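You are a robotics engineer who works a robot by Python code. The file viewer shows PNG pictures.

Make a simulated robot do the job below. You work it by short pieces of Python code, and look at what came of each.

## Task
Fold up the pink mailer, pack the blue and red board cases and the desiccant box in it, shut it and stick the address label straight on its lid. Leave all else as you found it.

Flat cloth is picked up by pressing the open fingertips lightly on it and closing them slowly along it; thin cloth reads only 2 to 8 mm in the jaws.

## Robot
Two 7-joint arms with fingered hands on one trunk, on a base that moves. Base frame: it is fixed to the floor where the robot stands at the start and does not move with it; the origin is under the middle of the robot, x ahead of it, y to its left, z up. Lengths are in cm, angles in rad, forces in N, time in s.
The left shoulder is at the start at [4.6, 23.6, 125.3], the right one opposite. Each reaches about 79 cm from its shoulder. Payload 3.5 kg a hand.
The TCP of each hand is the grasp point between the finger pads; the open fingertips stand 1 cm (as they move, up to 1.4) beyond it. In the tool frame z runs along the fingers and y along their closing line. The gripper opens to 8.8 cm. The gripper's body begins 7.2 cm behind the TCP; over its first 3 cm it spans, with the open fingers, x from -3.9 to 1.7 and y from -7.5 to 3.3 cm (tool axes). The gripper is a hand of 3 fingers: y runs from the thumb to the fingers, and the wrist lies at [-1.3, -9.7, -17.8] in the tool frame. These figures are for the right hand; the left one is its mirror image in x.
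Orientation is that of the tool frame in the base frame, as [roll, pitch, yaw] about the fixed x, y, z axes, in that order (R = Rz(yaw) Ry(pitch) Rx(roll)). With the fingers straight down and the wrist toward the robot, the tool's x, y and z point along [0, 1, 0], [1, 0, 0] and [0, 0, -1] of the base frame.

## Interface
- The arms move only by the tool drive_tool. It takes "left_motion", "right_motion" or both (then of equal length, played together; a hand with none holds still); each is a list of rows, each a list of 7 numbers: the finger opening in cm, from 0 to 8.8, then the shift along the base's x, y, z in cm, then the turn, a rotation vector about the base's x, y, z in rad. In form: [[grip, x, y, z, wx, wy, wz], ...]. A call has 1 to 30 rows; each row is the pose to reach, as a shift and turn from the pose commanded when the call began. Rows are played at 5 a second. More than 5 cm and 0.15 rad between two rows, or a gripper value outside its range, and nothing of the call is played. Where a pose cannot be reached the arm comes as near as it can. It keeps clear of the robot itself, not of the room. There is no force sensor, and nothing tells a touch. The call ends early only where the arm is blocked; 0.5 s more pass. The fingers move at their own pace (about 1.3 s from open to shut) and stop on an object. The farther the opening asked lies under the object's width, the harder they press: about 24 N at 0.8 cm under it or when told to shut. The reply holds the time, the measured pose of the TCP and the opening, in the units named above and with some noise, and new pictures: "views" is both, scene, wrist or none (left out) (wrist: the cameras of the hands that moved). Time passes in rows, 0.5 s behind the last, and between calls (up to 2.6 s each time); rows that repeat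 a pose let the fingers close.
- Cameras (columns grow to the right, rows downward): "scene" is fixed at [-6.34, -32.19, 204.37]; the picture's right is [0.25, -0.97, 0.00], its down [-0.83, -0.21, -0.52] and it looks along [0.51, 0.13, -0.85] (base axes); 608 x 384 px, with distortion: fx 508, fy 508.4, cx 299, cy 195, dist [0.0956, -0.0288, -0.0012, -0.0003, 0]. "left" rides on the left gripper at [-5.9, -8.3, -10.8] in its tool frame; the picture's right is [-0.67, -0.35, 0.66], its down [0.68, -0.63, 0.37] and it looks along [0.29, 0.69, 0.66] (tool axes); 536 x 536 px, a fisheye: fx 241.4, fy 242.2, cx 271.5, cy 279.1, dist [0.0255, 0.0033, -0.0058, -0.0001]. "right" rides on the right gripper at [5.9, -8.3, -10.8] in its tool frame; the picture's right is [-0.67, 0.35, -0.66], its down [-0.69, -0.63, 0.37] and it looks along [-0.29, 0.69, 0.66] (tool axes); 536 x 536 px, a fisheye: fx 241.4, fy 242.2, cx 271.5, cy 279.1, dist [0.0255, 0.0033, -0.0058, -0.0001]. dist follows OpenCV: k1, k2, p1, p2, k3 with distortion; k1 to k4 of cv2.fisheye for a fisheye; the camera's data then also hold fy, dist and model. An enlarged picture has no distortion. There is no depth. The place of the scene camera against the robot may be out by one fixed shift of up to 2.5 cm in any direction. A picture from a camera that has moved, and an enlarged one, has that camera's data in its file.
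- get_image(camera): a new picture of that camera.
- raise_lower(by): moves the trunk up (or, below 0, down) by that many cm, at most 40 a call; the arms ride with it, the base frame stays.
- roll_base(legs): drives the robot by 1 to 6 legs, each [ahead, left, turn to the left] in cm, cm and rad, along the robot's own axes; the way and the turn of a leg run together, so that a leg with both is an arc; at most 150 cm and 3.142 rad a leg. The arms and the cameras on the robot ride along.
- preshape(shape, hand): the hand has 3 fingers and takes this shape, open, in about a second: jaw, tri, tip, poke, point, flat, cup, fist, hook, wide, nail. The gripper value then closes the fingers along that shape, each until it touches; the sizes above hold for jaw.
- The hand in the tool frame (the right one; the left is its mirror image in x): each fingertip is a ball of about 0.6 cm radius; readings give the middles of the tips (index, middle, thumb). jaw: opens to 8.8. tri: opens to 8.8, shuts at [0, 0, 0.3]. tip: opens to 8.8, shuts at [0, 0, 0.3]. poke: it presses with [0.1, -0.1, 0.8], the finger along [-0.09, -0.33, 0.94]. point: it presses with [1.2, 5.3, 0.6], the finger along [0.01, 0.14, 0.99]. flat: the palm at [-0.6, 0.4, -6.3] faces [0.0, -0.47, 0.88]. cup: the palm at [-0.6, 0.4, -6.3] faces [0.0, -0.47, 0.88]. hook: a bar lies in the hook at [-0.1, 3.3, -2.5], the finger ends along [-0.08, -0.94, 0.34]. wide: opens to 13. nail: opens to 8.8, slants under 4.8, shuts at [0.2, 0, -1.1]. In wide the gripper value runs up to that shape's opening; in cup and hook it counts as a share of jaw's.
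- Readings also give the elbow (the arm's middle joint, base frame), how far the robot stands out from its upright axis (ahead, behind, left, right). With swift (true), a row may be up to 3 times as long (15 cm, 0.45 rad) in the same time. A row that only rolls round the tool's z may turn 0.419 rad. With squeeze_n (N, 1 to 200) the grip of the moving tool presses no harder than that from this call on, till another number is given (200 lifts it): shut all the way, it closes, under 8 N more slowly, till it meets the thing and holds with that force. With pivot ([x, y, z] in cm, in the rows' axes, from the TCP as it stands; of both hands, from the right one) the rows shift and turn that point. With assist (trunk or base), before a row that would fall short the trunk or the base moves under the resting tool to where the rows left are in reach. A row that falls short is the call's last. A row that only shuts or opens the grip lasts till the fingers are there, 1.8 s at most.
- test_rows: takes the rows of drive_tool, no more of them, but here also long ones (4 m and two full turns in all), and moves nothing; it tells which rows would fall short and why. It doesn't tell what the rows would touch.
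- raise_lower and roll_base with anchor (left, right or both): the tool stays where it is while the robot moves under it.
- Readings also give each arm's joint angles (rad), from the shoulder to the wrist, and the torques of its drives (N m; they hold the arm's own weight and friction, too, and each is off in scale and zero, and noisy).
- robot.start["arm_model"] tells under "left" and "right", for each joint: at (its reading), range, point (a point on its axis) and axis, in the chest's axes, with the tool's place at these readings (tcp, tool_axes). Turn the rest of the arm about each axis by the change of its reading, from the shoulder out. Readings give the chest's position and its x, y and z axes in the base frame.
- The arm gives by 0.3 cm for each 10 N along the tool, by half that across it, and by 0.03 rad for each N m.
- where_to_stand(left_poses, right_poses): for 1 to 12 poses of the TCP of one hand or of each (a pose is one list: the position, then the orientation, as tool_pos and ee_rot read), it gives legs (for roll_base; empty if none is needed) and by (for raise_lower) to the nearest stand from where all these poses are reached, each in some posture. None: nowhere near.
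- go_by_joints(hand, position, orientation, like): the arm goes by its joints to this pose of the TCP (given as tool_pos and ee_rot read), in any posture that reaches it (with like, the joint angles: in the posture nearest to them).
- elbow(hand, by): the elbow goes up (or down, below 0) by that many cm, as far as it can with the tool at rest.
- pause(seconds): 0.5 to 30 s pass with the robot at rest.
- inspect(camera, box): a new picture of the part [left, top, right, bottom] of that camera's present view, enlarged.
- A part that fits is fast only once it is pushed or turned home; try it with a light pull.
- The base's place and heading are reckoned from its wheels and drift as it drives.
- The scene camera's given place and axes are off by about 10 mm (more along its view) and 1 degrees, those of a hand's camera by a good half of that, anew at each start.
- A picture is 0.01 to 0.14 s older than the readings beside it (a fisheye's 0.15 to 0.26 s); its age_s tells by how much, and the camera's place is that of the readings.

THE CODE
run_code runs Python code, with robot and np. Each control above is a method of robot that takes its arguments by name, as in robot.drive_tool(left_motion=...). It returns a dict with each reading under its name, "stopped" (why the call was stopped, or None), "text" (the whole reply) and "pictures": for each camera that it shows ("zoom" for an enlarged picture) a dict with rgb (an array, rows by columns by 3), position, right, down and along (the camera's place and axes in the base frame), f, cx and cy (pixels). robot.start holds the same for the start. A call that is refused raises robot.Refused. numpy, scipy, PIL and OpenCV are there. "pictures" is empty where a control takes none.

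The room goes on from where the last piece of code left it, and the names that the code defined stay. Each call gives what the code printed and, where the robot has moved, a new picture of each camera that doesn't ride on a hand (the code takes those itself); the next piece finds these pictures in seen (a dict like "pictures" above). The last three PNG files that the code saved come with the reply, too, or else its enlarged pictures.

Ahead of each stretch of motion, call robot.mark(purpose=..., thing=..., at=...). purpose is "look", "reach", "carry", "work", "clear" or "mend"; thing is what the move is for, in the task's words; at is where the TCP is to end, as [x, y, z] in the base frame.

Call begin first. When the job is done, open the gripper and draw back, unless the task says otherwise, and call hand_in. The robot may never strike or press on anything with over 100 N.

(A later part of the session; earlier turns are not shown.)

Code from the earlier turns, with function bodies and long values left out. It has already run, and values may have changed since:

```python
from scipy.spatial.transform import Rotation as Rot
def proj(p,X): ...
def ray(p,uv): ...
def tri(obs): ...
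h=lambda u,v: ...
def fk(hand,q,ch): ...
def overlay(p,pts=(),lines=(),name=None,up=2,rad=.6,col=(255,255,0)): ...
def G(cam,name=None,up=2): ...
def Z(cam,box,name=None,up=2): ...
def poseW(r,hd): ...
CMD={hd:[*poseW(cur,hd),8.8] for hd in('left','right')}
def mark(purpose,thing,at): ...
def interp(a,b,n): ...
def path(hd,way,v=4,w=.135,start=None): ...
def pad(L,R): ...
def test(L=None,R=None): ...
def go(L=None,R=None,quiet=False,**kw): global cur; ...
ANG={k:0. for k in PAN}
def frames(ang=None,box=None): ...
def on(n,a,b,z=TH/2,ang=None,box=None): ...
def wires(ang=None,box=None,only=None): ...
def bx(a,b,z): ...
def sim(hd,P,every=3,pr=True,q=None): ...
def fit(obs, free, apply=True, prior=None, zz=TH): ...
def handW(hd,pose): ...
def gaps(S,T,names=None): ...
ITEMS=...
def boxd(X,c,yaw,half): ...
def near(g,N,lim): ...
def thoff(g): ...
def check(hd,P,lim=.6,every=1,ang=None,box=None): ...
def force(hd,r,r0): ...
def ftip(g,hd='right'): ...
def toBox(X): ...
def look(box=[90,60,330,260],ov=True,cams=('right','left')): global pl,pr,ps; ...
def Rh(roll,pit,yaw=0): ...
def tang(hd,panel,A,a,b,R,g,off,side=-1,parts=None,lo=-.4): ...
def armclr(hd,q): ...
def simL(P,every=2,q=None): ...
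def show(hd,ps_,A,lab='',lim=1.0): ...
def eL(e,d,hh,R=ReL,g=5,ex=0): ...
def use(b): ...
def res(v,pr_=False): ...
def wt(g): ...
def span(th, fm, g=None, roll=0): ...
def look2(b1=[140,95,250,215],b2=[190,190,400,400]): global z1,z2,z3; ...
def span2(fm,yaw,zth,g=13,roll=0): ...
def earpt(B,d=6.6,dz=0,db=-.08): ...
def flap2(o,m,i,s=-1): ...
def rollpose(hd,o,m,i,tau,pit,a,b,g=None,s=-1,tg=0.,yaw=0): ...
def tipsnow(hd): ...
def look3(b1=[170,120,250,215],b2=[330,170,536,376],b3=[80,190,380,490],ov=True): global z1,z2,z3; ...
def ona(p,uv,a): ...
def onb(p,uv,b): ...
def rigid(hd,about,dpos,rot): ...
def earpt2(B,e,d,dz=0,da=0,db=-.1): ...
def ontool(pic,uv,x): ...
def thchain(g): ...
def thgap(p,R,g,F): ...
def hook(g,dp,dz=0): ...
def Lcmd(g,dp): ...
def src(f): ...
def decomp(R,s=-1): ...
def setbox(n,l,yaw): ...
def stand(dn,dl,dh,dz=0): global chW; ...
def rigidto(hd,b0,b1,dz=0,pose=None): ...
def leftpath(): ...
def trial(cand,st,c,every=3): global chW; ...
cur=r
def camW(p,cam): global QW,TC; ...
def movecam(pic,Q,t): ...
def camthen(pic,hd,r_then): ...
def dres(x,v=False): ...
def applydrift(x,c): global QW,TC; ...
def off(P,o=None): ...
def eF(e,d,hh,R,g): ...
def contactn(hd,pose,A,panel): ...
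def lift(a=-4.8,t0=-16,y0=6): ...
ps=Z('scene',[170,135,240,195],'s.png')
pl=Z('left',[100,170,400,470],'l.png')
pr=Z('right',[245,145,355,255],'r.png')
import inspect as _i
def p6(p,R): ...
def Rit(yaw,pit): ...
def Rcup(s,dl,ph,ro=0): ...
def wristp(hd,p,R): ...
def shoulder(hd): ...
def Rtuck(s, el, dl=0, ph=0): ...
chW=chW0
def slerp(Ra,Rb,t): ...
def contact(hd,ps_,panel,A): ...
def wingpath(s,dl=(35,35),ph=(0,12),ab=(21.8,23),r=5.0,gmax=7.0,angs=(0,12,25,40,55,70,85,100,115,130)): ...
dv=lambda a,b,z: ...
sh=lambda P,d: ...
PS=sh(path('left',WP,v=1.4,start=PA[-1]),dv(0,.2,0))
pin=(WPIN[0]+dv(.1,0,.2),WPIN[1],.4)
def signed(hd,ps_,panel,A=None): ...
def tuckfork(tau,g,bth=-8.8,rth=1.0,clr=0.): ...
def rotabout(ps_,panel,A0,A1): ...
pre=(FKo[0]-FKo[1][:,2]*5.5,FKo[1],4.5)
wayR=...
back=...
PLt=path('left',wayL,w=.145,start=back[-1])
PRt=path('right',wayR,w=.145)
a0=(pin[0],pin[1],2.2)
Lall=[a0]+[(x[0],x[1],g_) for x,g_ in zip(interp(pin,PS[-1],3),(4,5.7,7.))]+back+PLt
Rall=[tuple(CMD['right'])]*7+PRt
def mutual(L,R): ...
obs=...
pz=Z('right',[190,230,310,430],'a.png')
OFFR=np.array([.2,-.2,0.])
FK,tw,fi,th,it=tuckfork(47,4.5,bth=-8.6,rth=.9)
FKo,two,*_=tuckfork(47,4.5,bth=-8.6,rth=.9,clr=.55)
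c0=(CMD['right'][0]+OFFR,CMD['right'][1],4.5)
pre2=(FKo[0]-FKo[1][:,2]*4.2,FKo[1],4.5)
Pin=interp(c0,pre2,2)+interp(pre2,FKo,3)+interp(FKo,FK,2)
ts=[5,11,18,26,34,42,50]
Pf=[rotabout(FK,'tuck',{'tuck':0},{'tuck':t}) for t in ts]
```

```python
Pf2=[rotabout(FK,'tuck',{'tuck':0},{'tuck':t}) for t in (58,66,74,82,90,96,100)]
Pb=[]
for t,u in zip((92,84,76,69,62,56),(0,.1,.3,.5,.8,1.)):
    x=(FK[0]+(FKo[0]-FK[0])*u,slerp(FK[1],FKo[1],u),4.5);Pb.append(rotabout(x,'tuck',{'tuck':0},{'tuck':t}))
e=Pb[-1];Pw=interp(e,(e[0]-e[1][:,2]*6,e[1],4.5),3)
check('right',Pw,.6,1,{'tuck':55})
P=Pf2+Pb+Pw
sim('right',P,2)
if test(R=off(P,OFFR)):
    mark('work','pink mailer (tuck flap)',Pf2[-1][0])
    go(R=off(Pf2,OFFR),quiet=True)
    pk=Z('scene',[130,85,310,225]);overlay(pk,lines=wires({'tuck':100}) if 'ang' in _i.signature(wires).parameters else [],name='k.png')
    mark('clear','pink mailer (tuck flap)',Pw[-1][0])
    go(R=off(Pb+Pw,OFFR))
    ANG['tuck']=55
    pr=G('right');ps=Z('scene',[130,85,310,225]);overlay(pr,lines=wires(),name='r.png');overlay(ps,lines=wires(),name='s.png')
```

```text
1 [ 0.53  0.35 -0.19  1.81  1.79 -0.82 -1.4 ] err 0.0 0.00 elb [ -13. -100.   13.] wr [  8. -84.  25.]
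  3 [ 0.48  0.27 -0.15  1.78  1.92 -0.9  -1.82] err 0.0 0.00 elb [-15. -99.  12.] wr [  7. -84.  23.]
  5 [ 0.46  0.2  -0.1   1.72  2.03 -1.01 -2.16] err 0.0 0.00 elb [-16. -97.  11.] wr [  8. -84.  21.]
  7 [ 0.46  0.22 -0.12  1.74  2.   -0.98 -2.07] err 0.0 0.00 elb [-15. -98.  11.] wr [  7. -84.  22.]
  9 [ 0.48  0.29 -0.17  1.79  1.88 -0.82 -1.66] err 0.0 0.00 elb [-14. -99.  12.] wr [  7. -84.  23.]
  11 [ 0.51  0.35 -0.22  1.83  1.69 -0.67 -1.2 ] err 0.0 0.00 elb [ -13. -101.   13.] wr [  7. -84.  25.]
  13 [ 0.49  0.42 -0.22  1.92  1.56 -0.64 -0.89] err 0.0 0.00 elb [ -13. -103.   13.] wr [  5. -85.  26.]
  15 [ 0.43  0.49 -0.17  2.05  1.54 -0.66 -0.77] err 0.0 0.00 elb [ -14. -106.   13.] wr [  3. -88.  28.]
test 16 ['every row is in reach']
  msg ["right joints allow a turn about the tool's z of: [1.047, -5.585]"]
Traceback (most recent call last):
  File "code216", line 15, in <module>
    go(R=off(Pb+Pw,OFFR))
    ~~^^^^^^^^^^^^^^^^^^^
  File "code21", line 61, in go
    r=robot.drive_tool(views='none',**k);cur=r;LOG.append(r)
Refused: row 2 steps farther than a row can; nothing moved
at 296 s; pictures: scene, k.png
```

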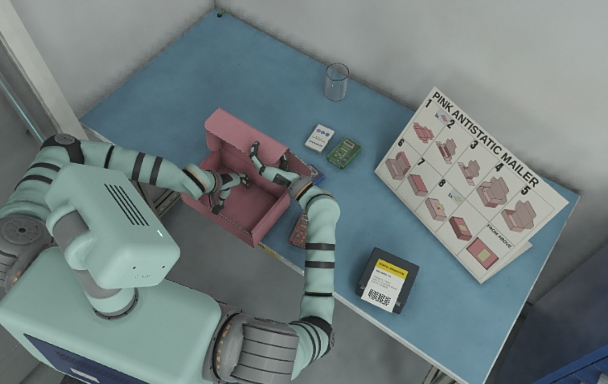

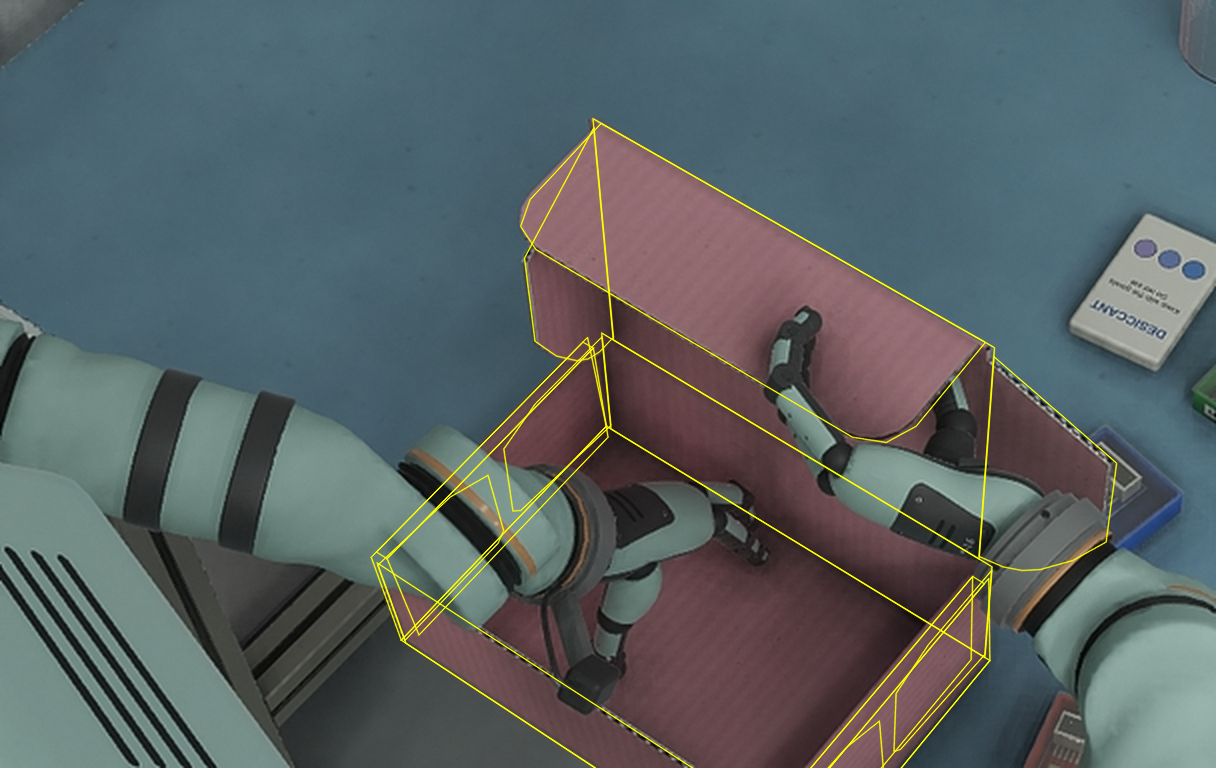

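```python
ANG['tuck']=55
def dispclr(q,hd='right'):
    p,R,J,A=fk(hd,q,chW());seg=np.r_[np.linspace(J[1],J[3],12),np.linspace(J[3],J[5],14)]
    a,b,y,L_,W_,H_=ITEMS['disp']
    return boxd(seg,np.array([a,b,H_/2]),y,np.array([L_+2,W_,H_])/2).min(),boxd(seg,np.array([32.5,-67,-3]),0,np.array([32.5,67,3])).min()
def simR(P,every=2,q=None):
    qs=sim('right',P,pr=False,q=q)
    for i,q in enumerate(qs):
        if i%every==every-1 or i==len(qs)-1:
            p,R,J,A=fk('right',q,chW());print(' ',i,q,'err %.1f'%np.linalg.norm(p-P[i][0]),'elb',J[3].round(),'wr',J[5].round(),'disp %.1f table %.1f'%dispclr(q))
    return qs
c0=(CMD['right'][0]+OFFR,CMD['right'][1],4.5)
Pb2=path('right',[Pb[2],Pb[-1]],v=2,w=.146,start=c0)
WPR,WPINR,WA=wingpath(-1,(35,30),(0,10))
s0=WPR[0];e=Pw[-1]
print(np.degrees(np.linalg.norm(Rot.from_matrix(s0[1]@e[1].T).as_rotvec())),toBox(e[0]),toBox(s0[0]))
way=[(e[0],e[1],4.5,2.2),(bx(9,-18,29),slerp(e[1],s0[1],.35),2.5,3),(bx(14,-20.5,22),slerp(e[1],s0[1],.75),.5,3),(s0[0]+dv(1.2,-1.2,1.2),s0[1],.5,2.5),(s0[0]+dv(.7,0,0),s0[1],.5,1.2)]
PB=path('right',way,w=.146,start=Pb2[-1]);print(len(Pb2),len(PB))
check('right',PB,.9);qs=simR(Pb2+PB,3)
PSR=path('right',WPR,v=1.4,start=PB[-1]);simR(PSR+[WPINR],3,qs[-1])
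for x,w in zip(WPR,WA): print(w,toBox(x[0]).round(1),end='');check('right',[x],.5,1,{'wR':w})
```

```text
99.51733630164165 [  5.16 -11.51  27.86] [ 13.24 -16.66  13.52]
8 19
   right 0 tuck/index 0.6 
   right 1 tuck/index 0.6 
   right 18 wR/thumb 0.7 
  2 [ 0.48  0.31 -0.19  1.77  1.96 -0.81 -1.86] err 0.0 elb [ -14. -100.   12.] wr [  7. -84.  23.] disp 10.3 table 17.0
  5 [ 0.52  0.4  -0.27  1.82  1.79 -0.62 -1.37] err 0.0 elb [ -13. -102.   13.] wr [  7. -84.  24.] disp 10.2 table 17.8
  8 [ 0.51  0.51 -0.3   1.92  1.56 -0.53 -0.89] err 0.0 elb [ -12. -105.   14.] wr [  5. -85.  26.] disp 11.0 table 18.8
  11 [ 0.44  0.6  -0.21  2.06  1.45 -0.56 -0.56] err 0.0 elb [ -13. -108.   15.] wr [  3. -89.  29.] disp 13.0 table 20.1
  14 [ 0.43  0.6  -0.08  2.08  1.3  -0.72  0.01] err 0.0 elb [ -14. -109.   15.] wr [  4. -92.  31.] disp 13.7 table 20.4
  17 [ 0.44  0.57 -0.03  2.01  1.22 -0.88  0.45] err 0.0 elb [ -14. -108.   15.] wr [  6. -94.  30.] disp 13.1 table 20.0
  20 [ 0.47  0.55 -0.01  1.87  1.21 -1.04  0.81] err 0.0 elb [ -13. -107.   15.] wr [  9. -94.  29.] disp 11.9 table 19.4
  23 [ 0.48  0.45 -0.05  1.77  1.14 -1.13  1.09] err 0.0 elb [ -13. -104.   14.] wr [ 10. -92.  25.] disp 9.8 table 18.1
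  26 [ 0.47  0.39 -0.08  1.72  1.08 -1.13  1.16] err 0.0 elb [ -14. -103.   13.] wr [ 10. -90.  23.] disp 8.8 table 17.1
  2 [ 0.4   0.39 -0.08  1.83  1.05 -1.16  1.23] err 0.0 elb [ -16. -103.   12.] wr [  7. -90.  23.] disp 9.4 table 17.5
  5 [ 0.34  0.35 -0.08  1.95  0.98 -1.2   1.31] err 0.0 elb [ -18. -103.   11.] wr [  4. -90.  23.] disp 10.5 table 18.1
  8 [ 0.31  0.29 -0.11  2.03  0.88 -1.23  1.39] err 0.0 elb [ -19. -102.   10.] wr [  2. -88.  24.] disp 11.9 table 18.7
  11 [ 0.35  0.18 -0.14  1.98  0.72 -1.22  1.45] err 0.0 elb [-19. -98.  10.] wr [  2. -84.  24.] disp 13.3 table 18.4
  14 [ 0.4   0.09 -0.18  1.9   0.57 -1.17  1.49] err 0.0 elb [-19. -95.  10.] wr [  2. -81.  23.] disp 15.1 table 18.2
0 [ 13.2 -16.7  13.5]   right 0 wR/thumb 0.0 
12 [ 11.6 -17.1  13.9]   right 0 wR/thumb 0.0 
25 [ 10.  -17.   14.2]   right 0 wR/thumb 0.0 
40 [  8.2 -16.4  14.7]   right 0 wR/thumb 0.0 
55 [  7.3 -15.3  15.1]   right 0 wR/thumb 0.0 
70 [  7.4 -14.3  15.4]   right 0 wR/thumb 0.0 
85 [  7.7 -13.2  15.4]   right 0 wR/thumb 0.0 
100 [  8.3 -12.   15.4]   right 0 wR/thumb 0.0 
115 [  8.8 -10.8  15.4]   right 0 wR/thumb 0.0 
130 [ 9.3 -9.7 15.4]   right 0 wR/thumb 0.0
at 296 s; pictures: none, as the robot has not moved
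```

```python
P=Pb2+PB
if test(R=off(P,OFFR)):
    mark('reach','pink mailer (right wing of the lid)',P[-1][0])
    go(R=off(P,OFFR))
    look(box=[130,85,330,235])
```

```text
test 27 ['every row is in reach']
  msg ["right joints allow a turn about the tool's z of: [1.396, -2.269]"]
t 304.6
  left W [  6.26 -56.28   1.07] err [ 0.45 -0.16  0.7 ] [ 0.  -1.2  0.1] open 7.59 elb [-19. -31.  28.] 
     q [1.176, 0.73, -1.456, 1.758, 0.817, -1.11, 1.545] tq [6.43, 2.85, -0.73, -0.6, 1.14, -0.25, -0.04]
  right W [ 19.31 -74.17  13.5 ] err [ 0.17 -0.   -0.02] [-0.2  0.1  0.3] open 0.36 elb [ -14. -102.   12.] 
     q [0.468, 0.354, -0.051, 1.74, 1.072, -1.176, 1.157] tq [8.96, 5.27, 2.45, 3.97, 0.14, 0.43, -0.12]
at 307 s; pictures: scene, r.png, s.png, l.png
```

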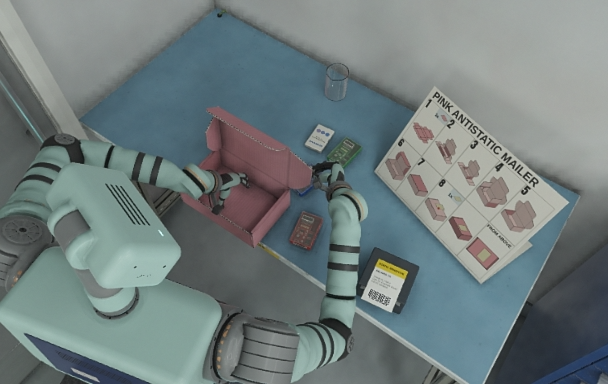

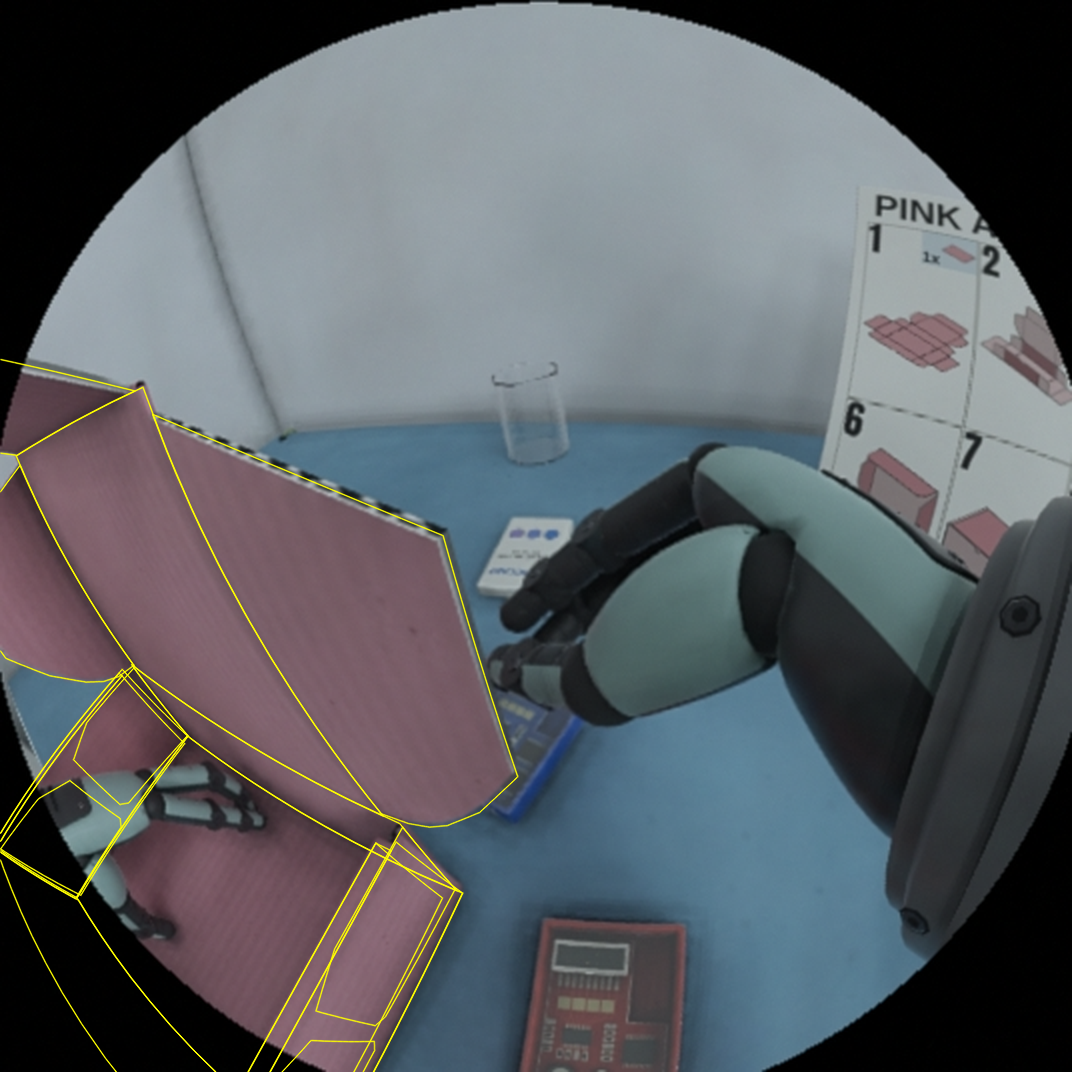

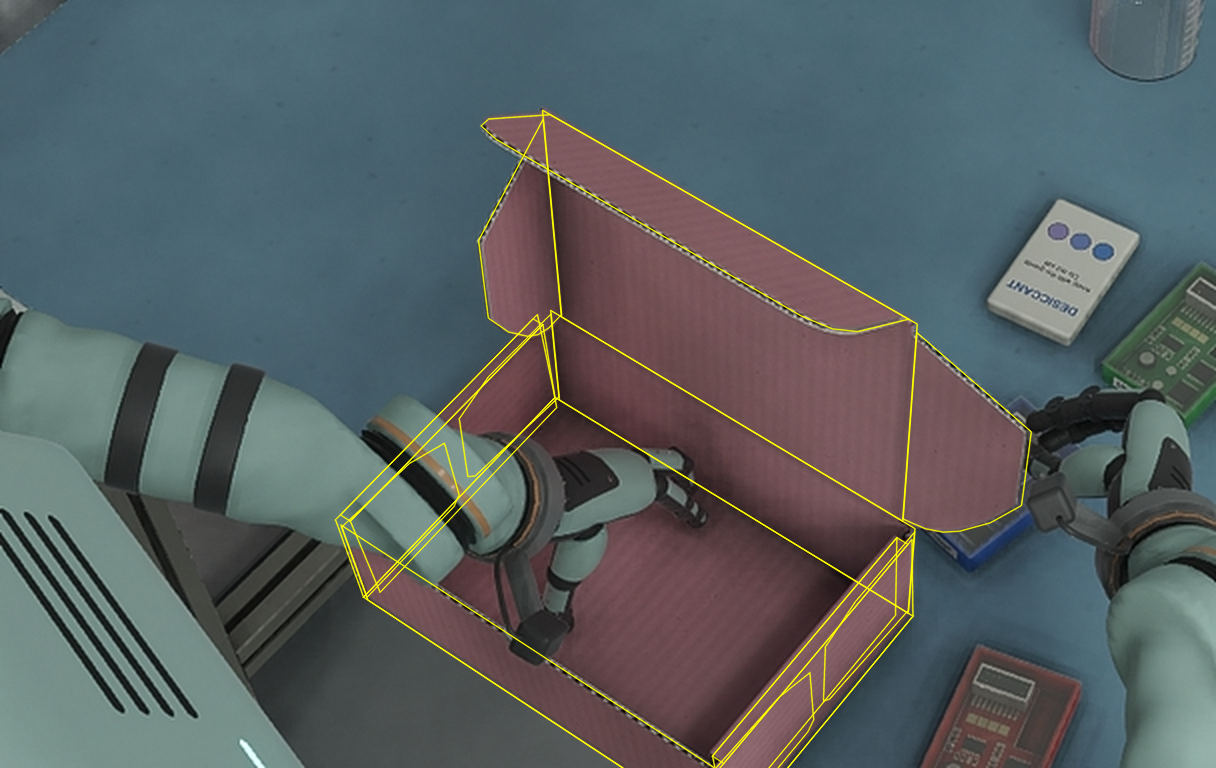

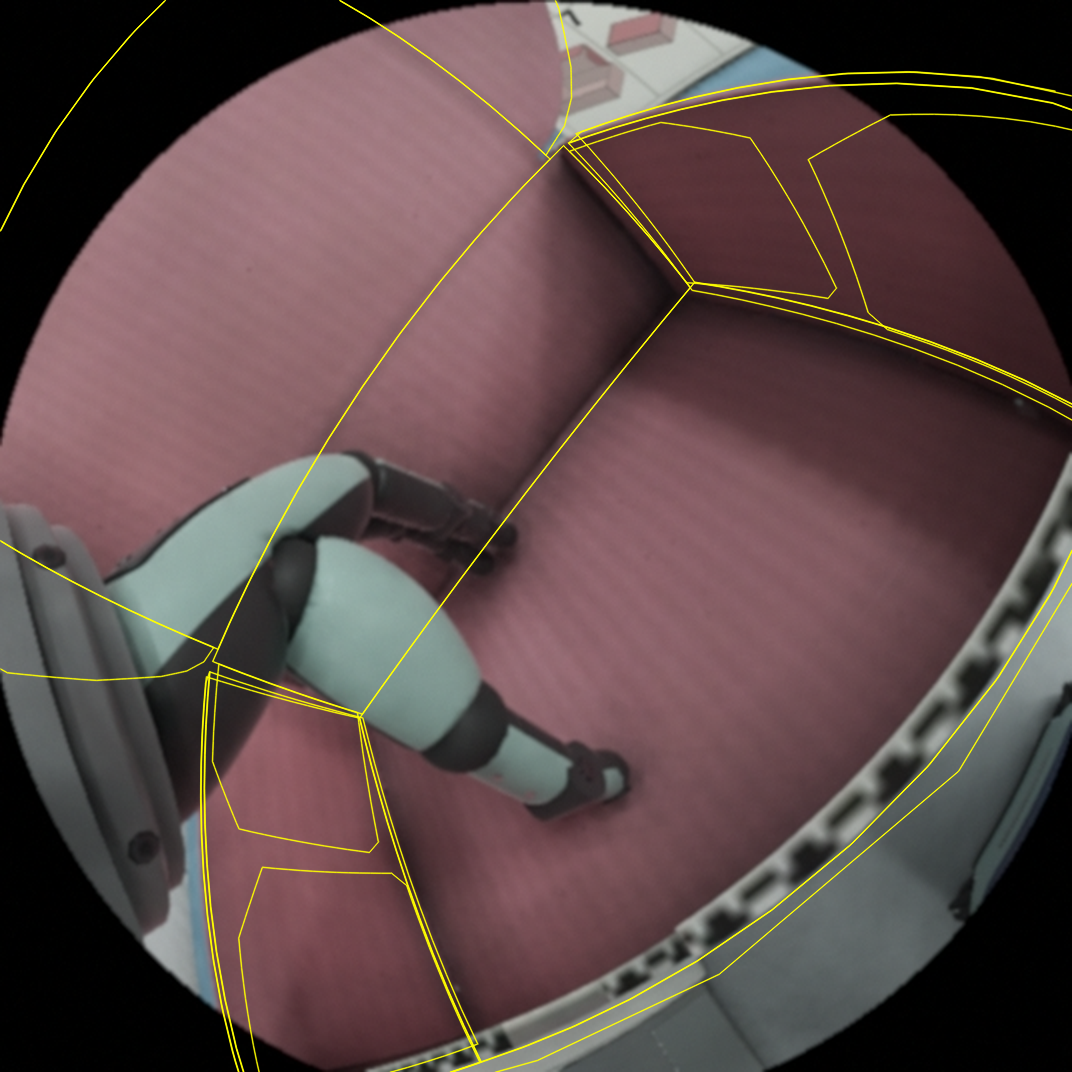

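```python
OFFR=np.array([.15,-.05,0.])
PSR=path('right',WPR,v=1.4,start=PB[-1])
pinR=(WPINR[0]+dv(-.45,0,.1),WPINR[1],1.3)
P1=interp(PSR[-1],pinR,6)+[pinR]*2
P=PSR+P1
for x in P1[::2]: print(toBox(x[0]+x[1]@thoff(x[2])).round(1),toBox(x[0]+x[1]@ftip(x[2])).round(1))
print(mutual([tuple(CMD['left'])],P).min())
if test(R=off(P,OFFR)):
    mark('work','pink mailer (right wing of the lid)',pinR[0])
    go(R=off(P,OFFR))
    ANG['wR']=163
    look(box=[130,85,330,235])
```

```text
[ 5.6 -8.7 15.3] [ 12.8 -10.   15.1]
[ 6.4 -8.5 15.3] [11.7 -9.4 15.1]
[ 7.2 -8.3 15.3] [10.6 -8.9 15.1]
[ 7.5 -8.2 15.3] [10.1 -8.6 15.1]
10.7
test 22 ['every row is in reach']
  msg ["right joints allow a turn about the tool's z of: [0.873, -5.585]"]
t 313.8
  left W [  6.2  -56.25   1.11] err [ 0.38 -0.13  0.74] [ 0.1 -1.2  0.1] open 7.63 elb [-19. -31.  29.] 
     q [1.176, 0.73, -1.457, 1.756, 0.824, -1.112, 1.546] tq [7.89, 2.32, 0.22, 0.0, 0.53, 0.02, -0.14]
  right W [ 14.02 -66.32  15.52] err [ 0.03 -0.06  0.08] [0.  0.1 0.6] open 1.35 elb [-17. -98.  10.] 
     q [0.417, 0.209, -0.269, 1.943, 0.572, -1.166, 1.632] tq [7.84, -0.49, 1.05, 4.04, 0.06, 0.39, -0.1]
at 316 s; pictures: scene, r.png, s.png, l.png
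```

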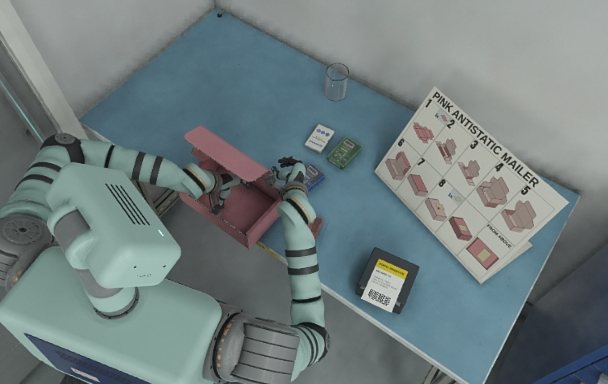

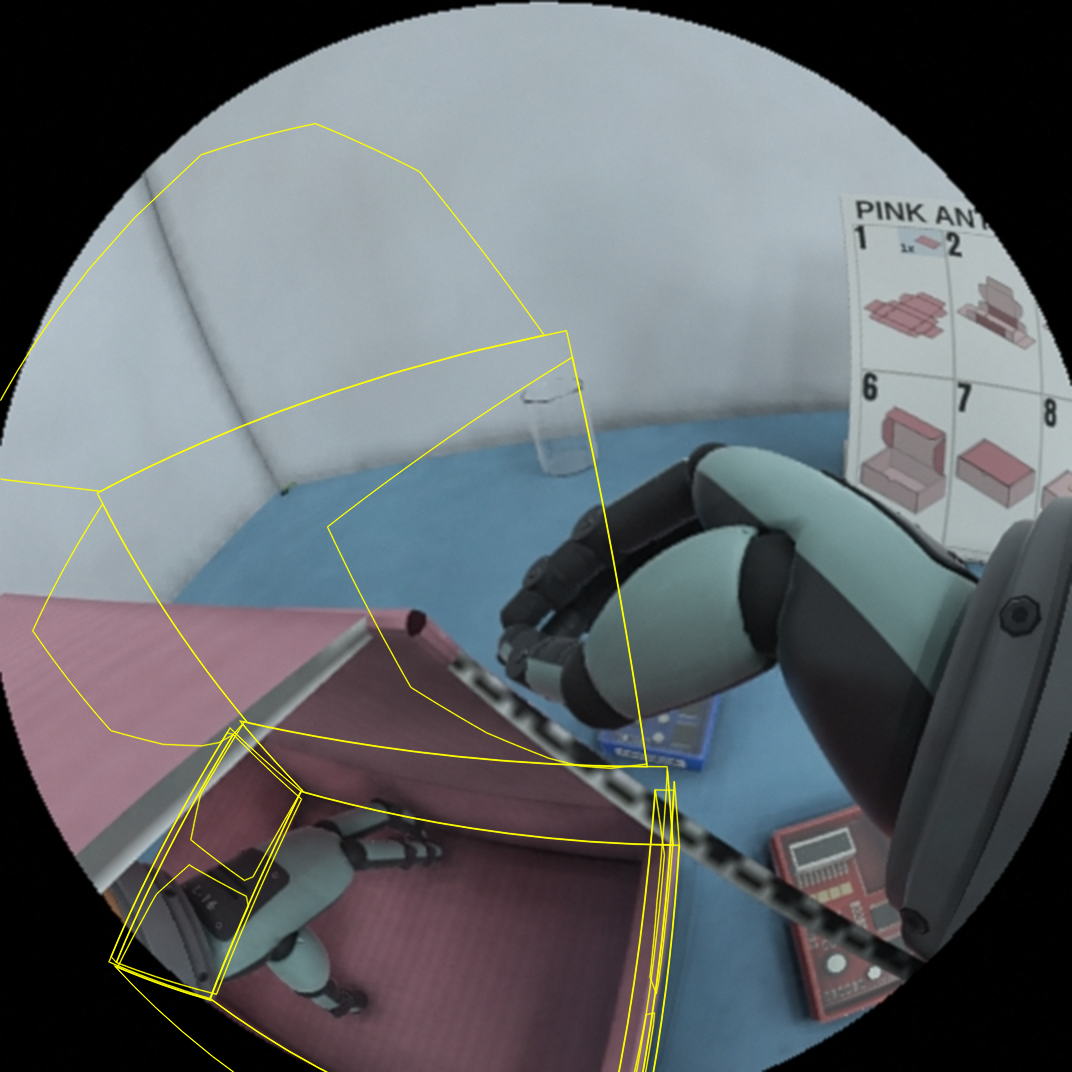

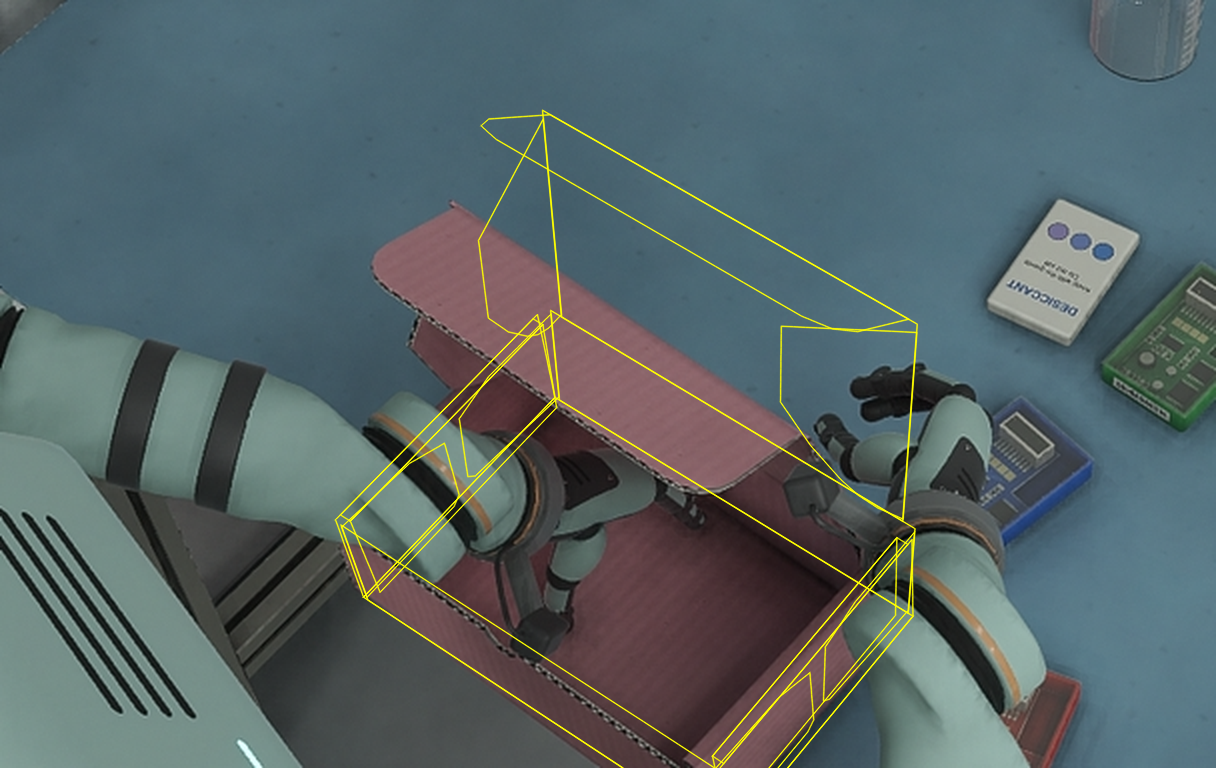

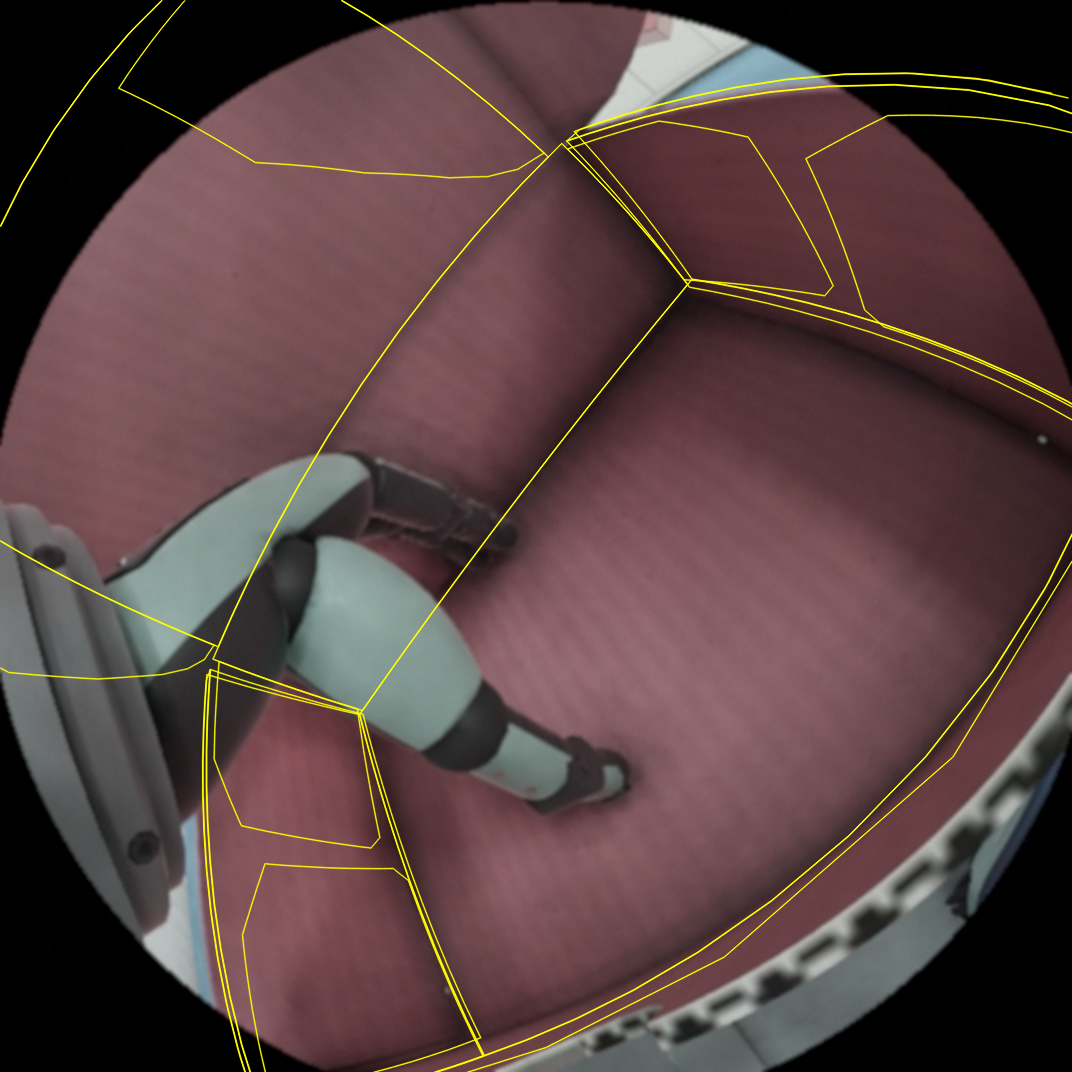

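```python
obs=[(ps,(452,203),'lid',31.5,11.4),(ps,(408,345),'wL',28.55,18.25),(ps,(806,437),'lid',31.5,-11.4),
     (pr,(416,622),'lid',31.5,-11.4),(pr,(457,664),'wR',30.9,-11.4),(ps,(697,492),'tuck',38.7,-9),(ps,(381,279),'tuck',38.7,9),
     (pl,(567,150),'B',15.9,-12.0),(pl,(693,285),'base',8.1,-11.9),(ps,(337,523),'F',-15.9,12.6)]
ANG.update(lid=35,wR=10,tuck=57,wL=101)
fit(obs,['lid','tuck','wL','n','l','yaw','B'])
for w in (0,10,20,30):
    X=np.array([on('wR',a,b,.1,{'wR':w}) for a,b in((30.9,-11.4),(29.7,-14.8),(28.55,-18.25))]);print(w,(proj(pr,X)*2).round())
ANG['wR']=10
overlay(pr,lines=wires(),name='r.png');overlay(ps,lines=wires(),name='s.png');overlay(pl,lines=wires(),name='l.png')
```

```text
{'lid': 23.4, 'tuck': 48.6, 'wL': 96.9, 'n': 4.8, 'l': -57.5, 'yaw': -1.1, 'B': 86.1}
res [0.26 0.02 0.46 0.11 0.15 1.01 0.3  0.26 0.29 0.62]
0 [[ 457.  642.]
 [ 789.  678.]
 [1001.  683.]]
10 [[ 457.  640.]
 [ 787.  729.]
 [1008.  767.]]
20 [[458. 639.]
 [774. 782.]
 [994. 856.]]
30 [[459. 637.]
 [749. 833.]
 [958. 943.]]
at 316 s; pictures: r.png, s.png, l.png
```

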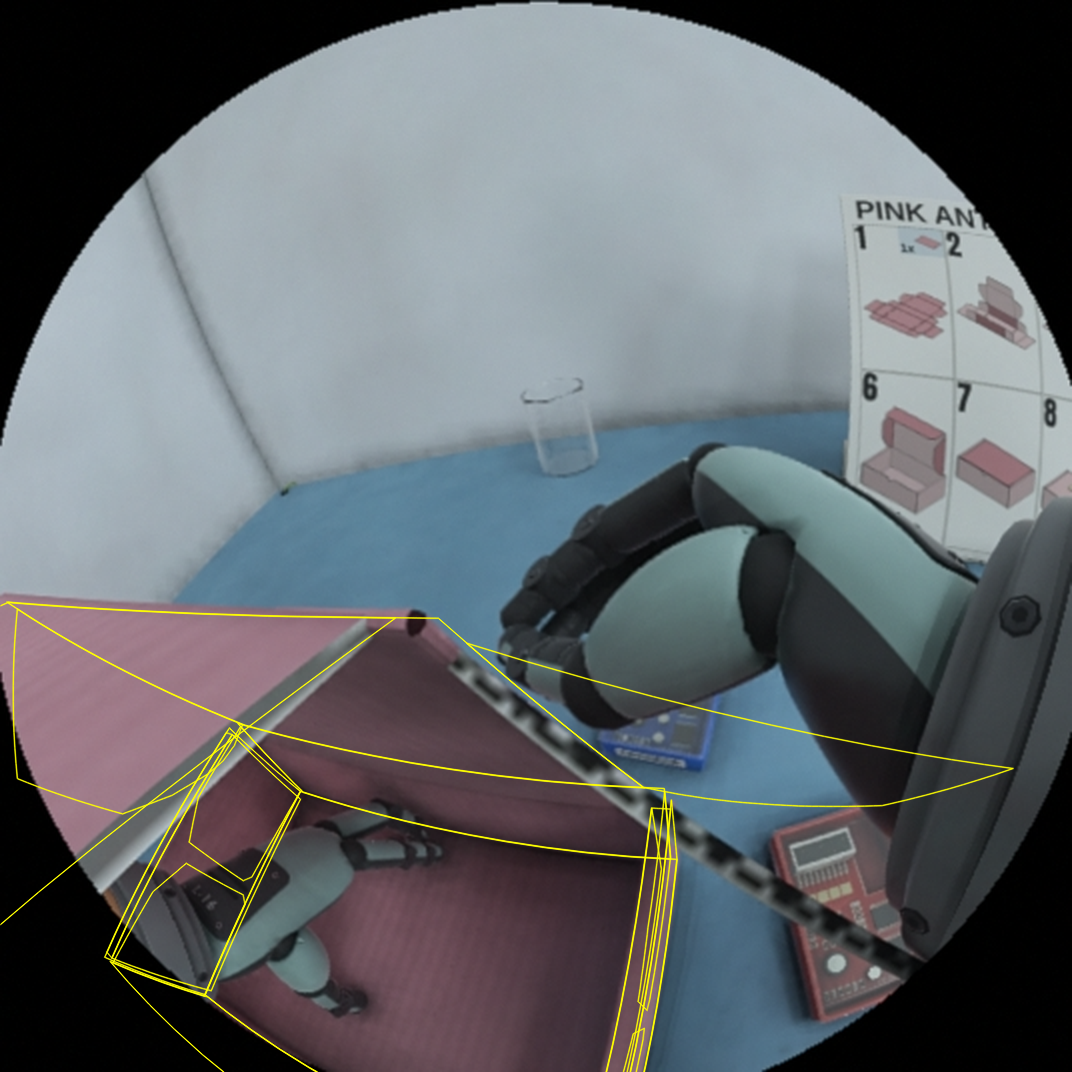

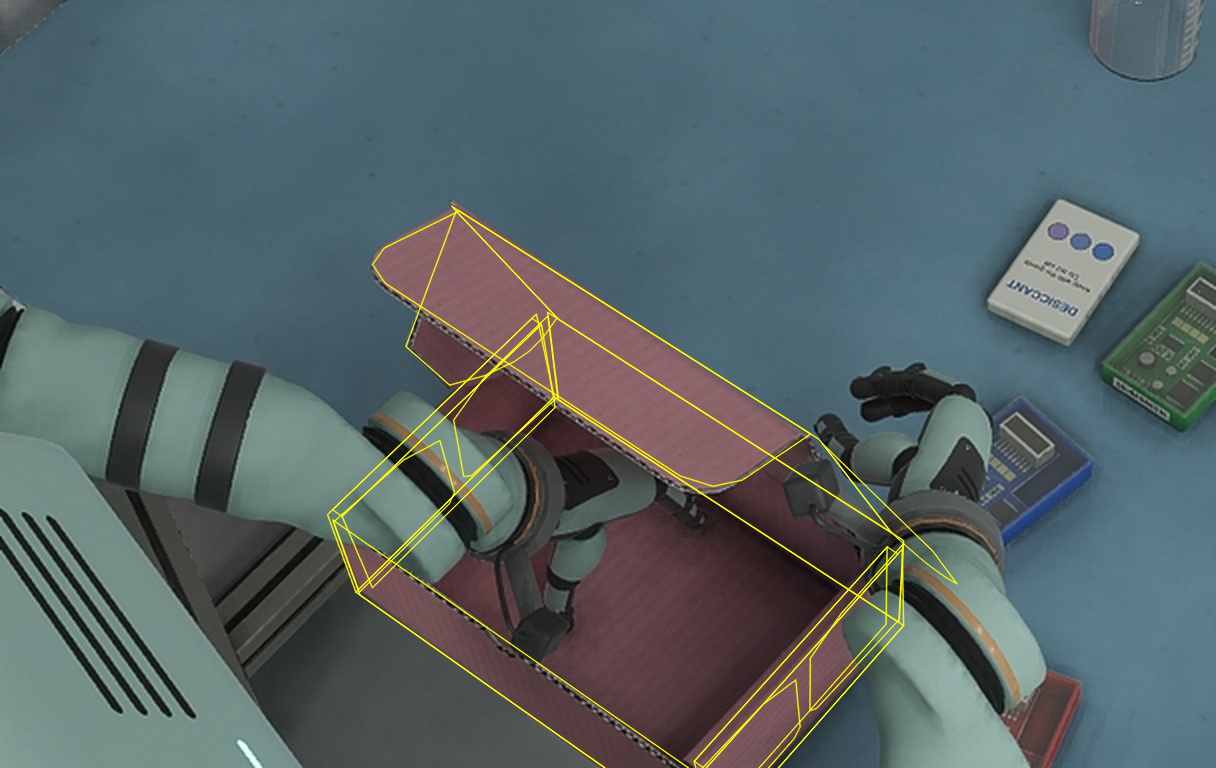

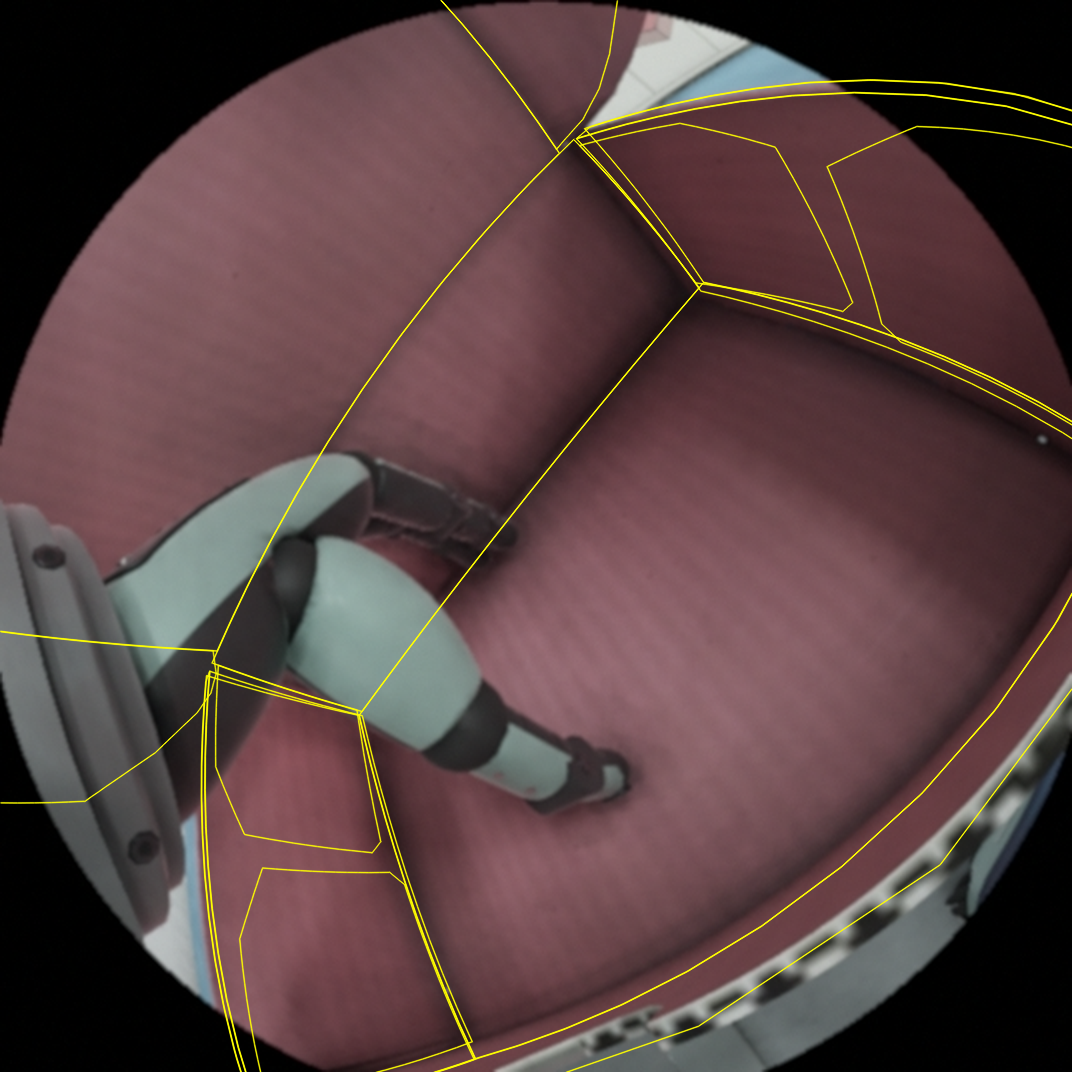

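```python
obs=[(ps,(452,203),'lid',31.5,11.35,.1),(ps,(408,345),'wL',28.55,18.2),(ps,(806,437),'lid',31.5,-11.35,.1),
     (pr,(416,622),'lid',31.5,-11.35,.1),(ps,(697,492),'tuck',38.7,-9),(ps,(381,279),'tuck',38.7,9),
     (pl,(567,150),'B',15.9,-12.0),(pl,(693,285),'base',8.1,-11.9),(pr,(302,792),'base',8.1,11.9),(pr,(243,722),'B',15.9,12.0),(pr,(650,858),'B',15.9,-11.8),(ps,(337,523),'F',-15.9,12.6),(ps,(513,657),'F',-14.6,0)]
obs=[o for o in obs if o[1] not in((650,858),(513,657))]
fit(obs,['lid','tuck','wL','n','l','yaw','B','F'])
d=[ray(pr,h(*uv)) for uv in((650,810),(915,968))]
for w in (25,30,35,40,45):
    E=np.linspace(on('wR',30.9,-11.35,.1,{'wR':w}),on('wR',28.55,-18.2,.1,{'wR':w}),40)-pr['position']
    print(w,[np.linalg.norm(np.cross(E,x),axis=1).min().round(2) for x in d])
ANG['wR']=35
S,N=handW('right',poseW(cur,'right')+(1.3,));print(near(gaps(S,frames()),N,1.5))
overlay(pr,lines=wires(),name='r.png');overlay(ps,lines=wires(),name='s.png')
```

```text
{'lid': 26.2, 'tuck': 47.2, 'wL': 96.2, 'n': 4.8, 'l': -57.5, 'yaw': -1.1, 'B': 84.3, 'F': 89.8}
res [0.26 0.02 0.45 0.1  1.02 0.3  0.18 0.31 0.22 0.13 0.65]
25 [np.float64(0.5), np.float64(1.02)]
30 [np.float64(0.3), np.float64(0.48)]
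35 [np.float64(0.1), np.float64(0.09)]
40 [np.float64(0.12), np.float64(0.64)]
45 [np.float64(0.32), np.float64(1.18)]
lid/thumb -0.4 wR/thumb -0.4
at 316 s; pictures: r.png, s.png
```

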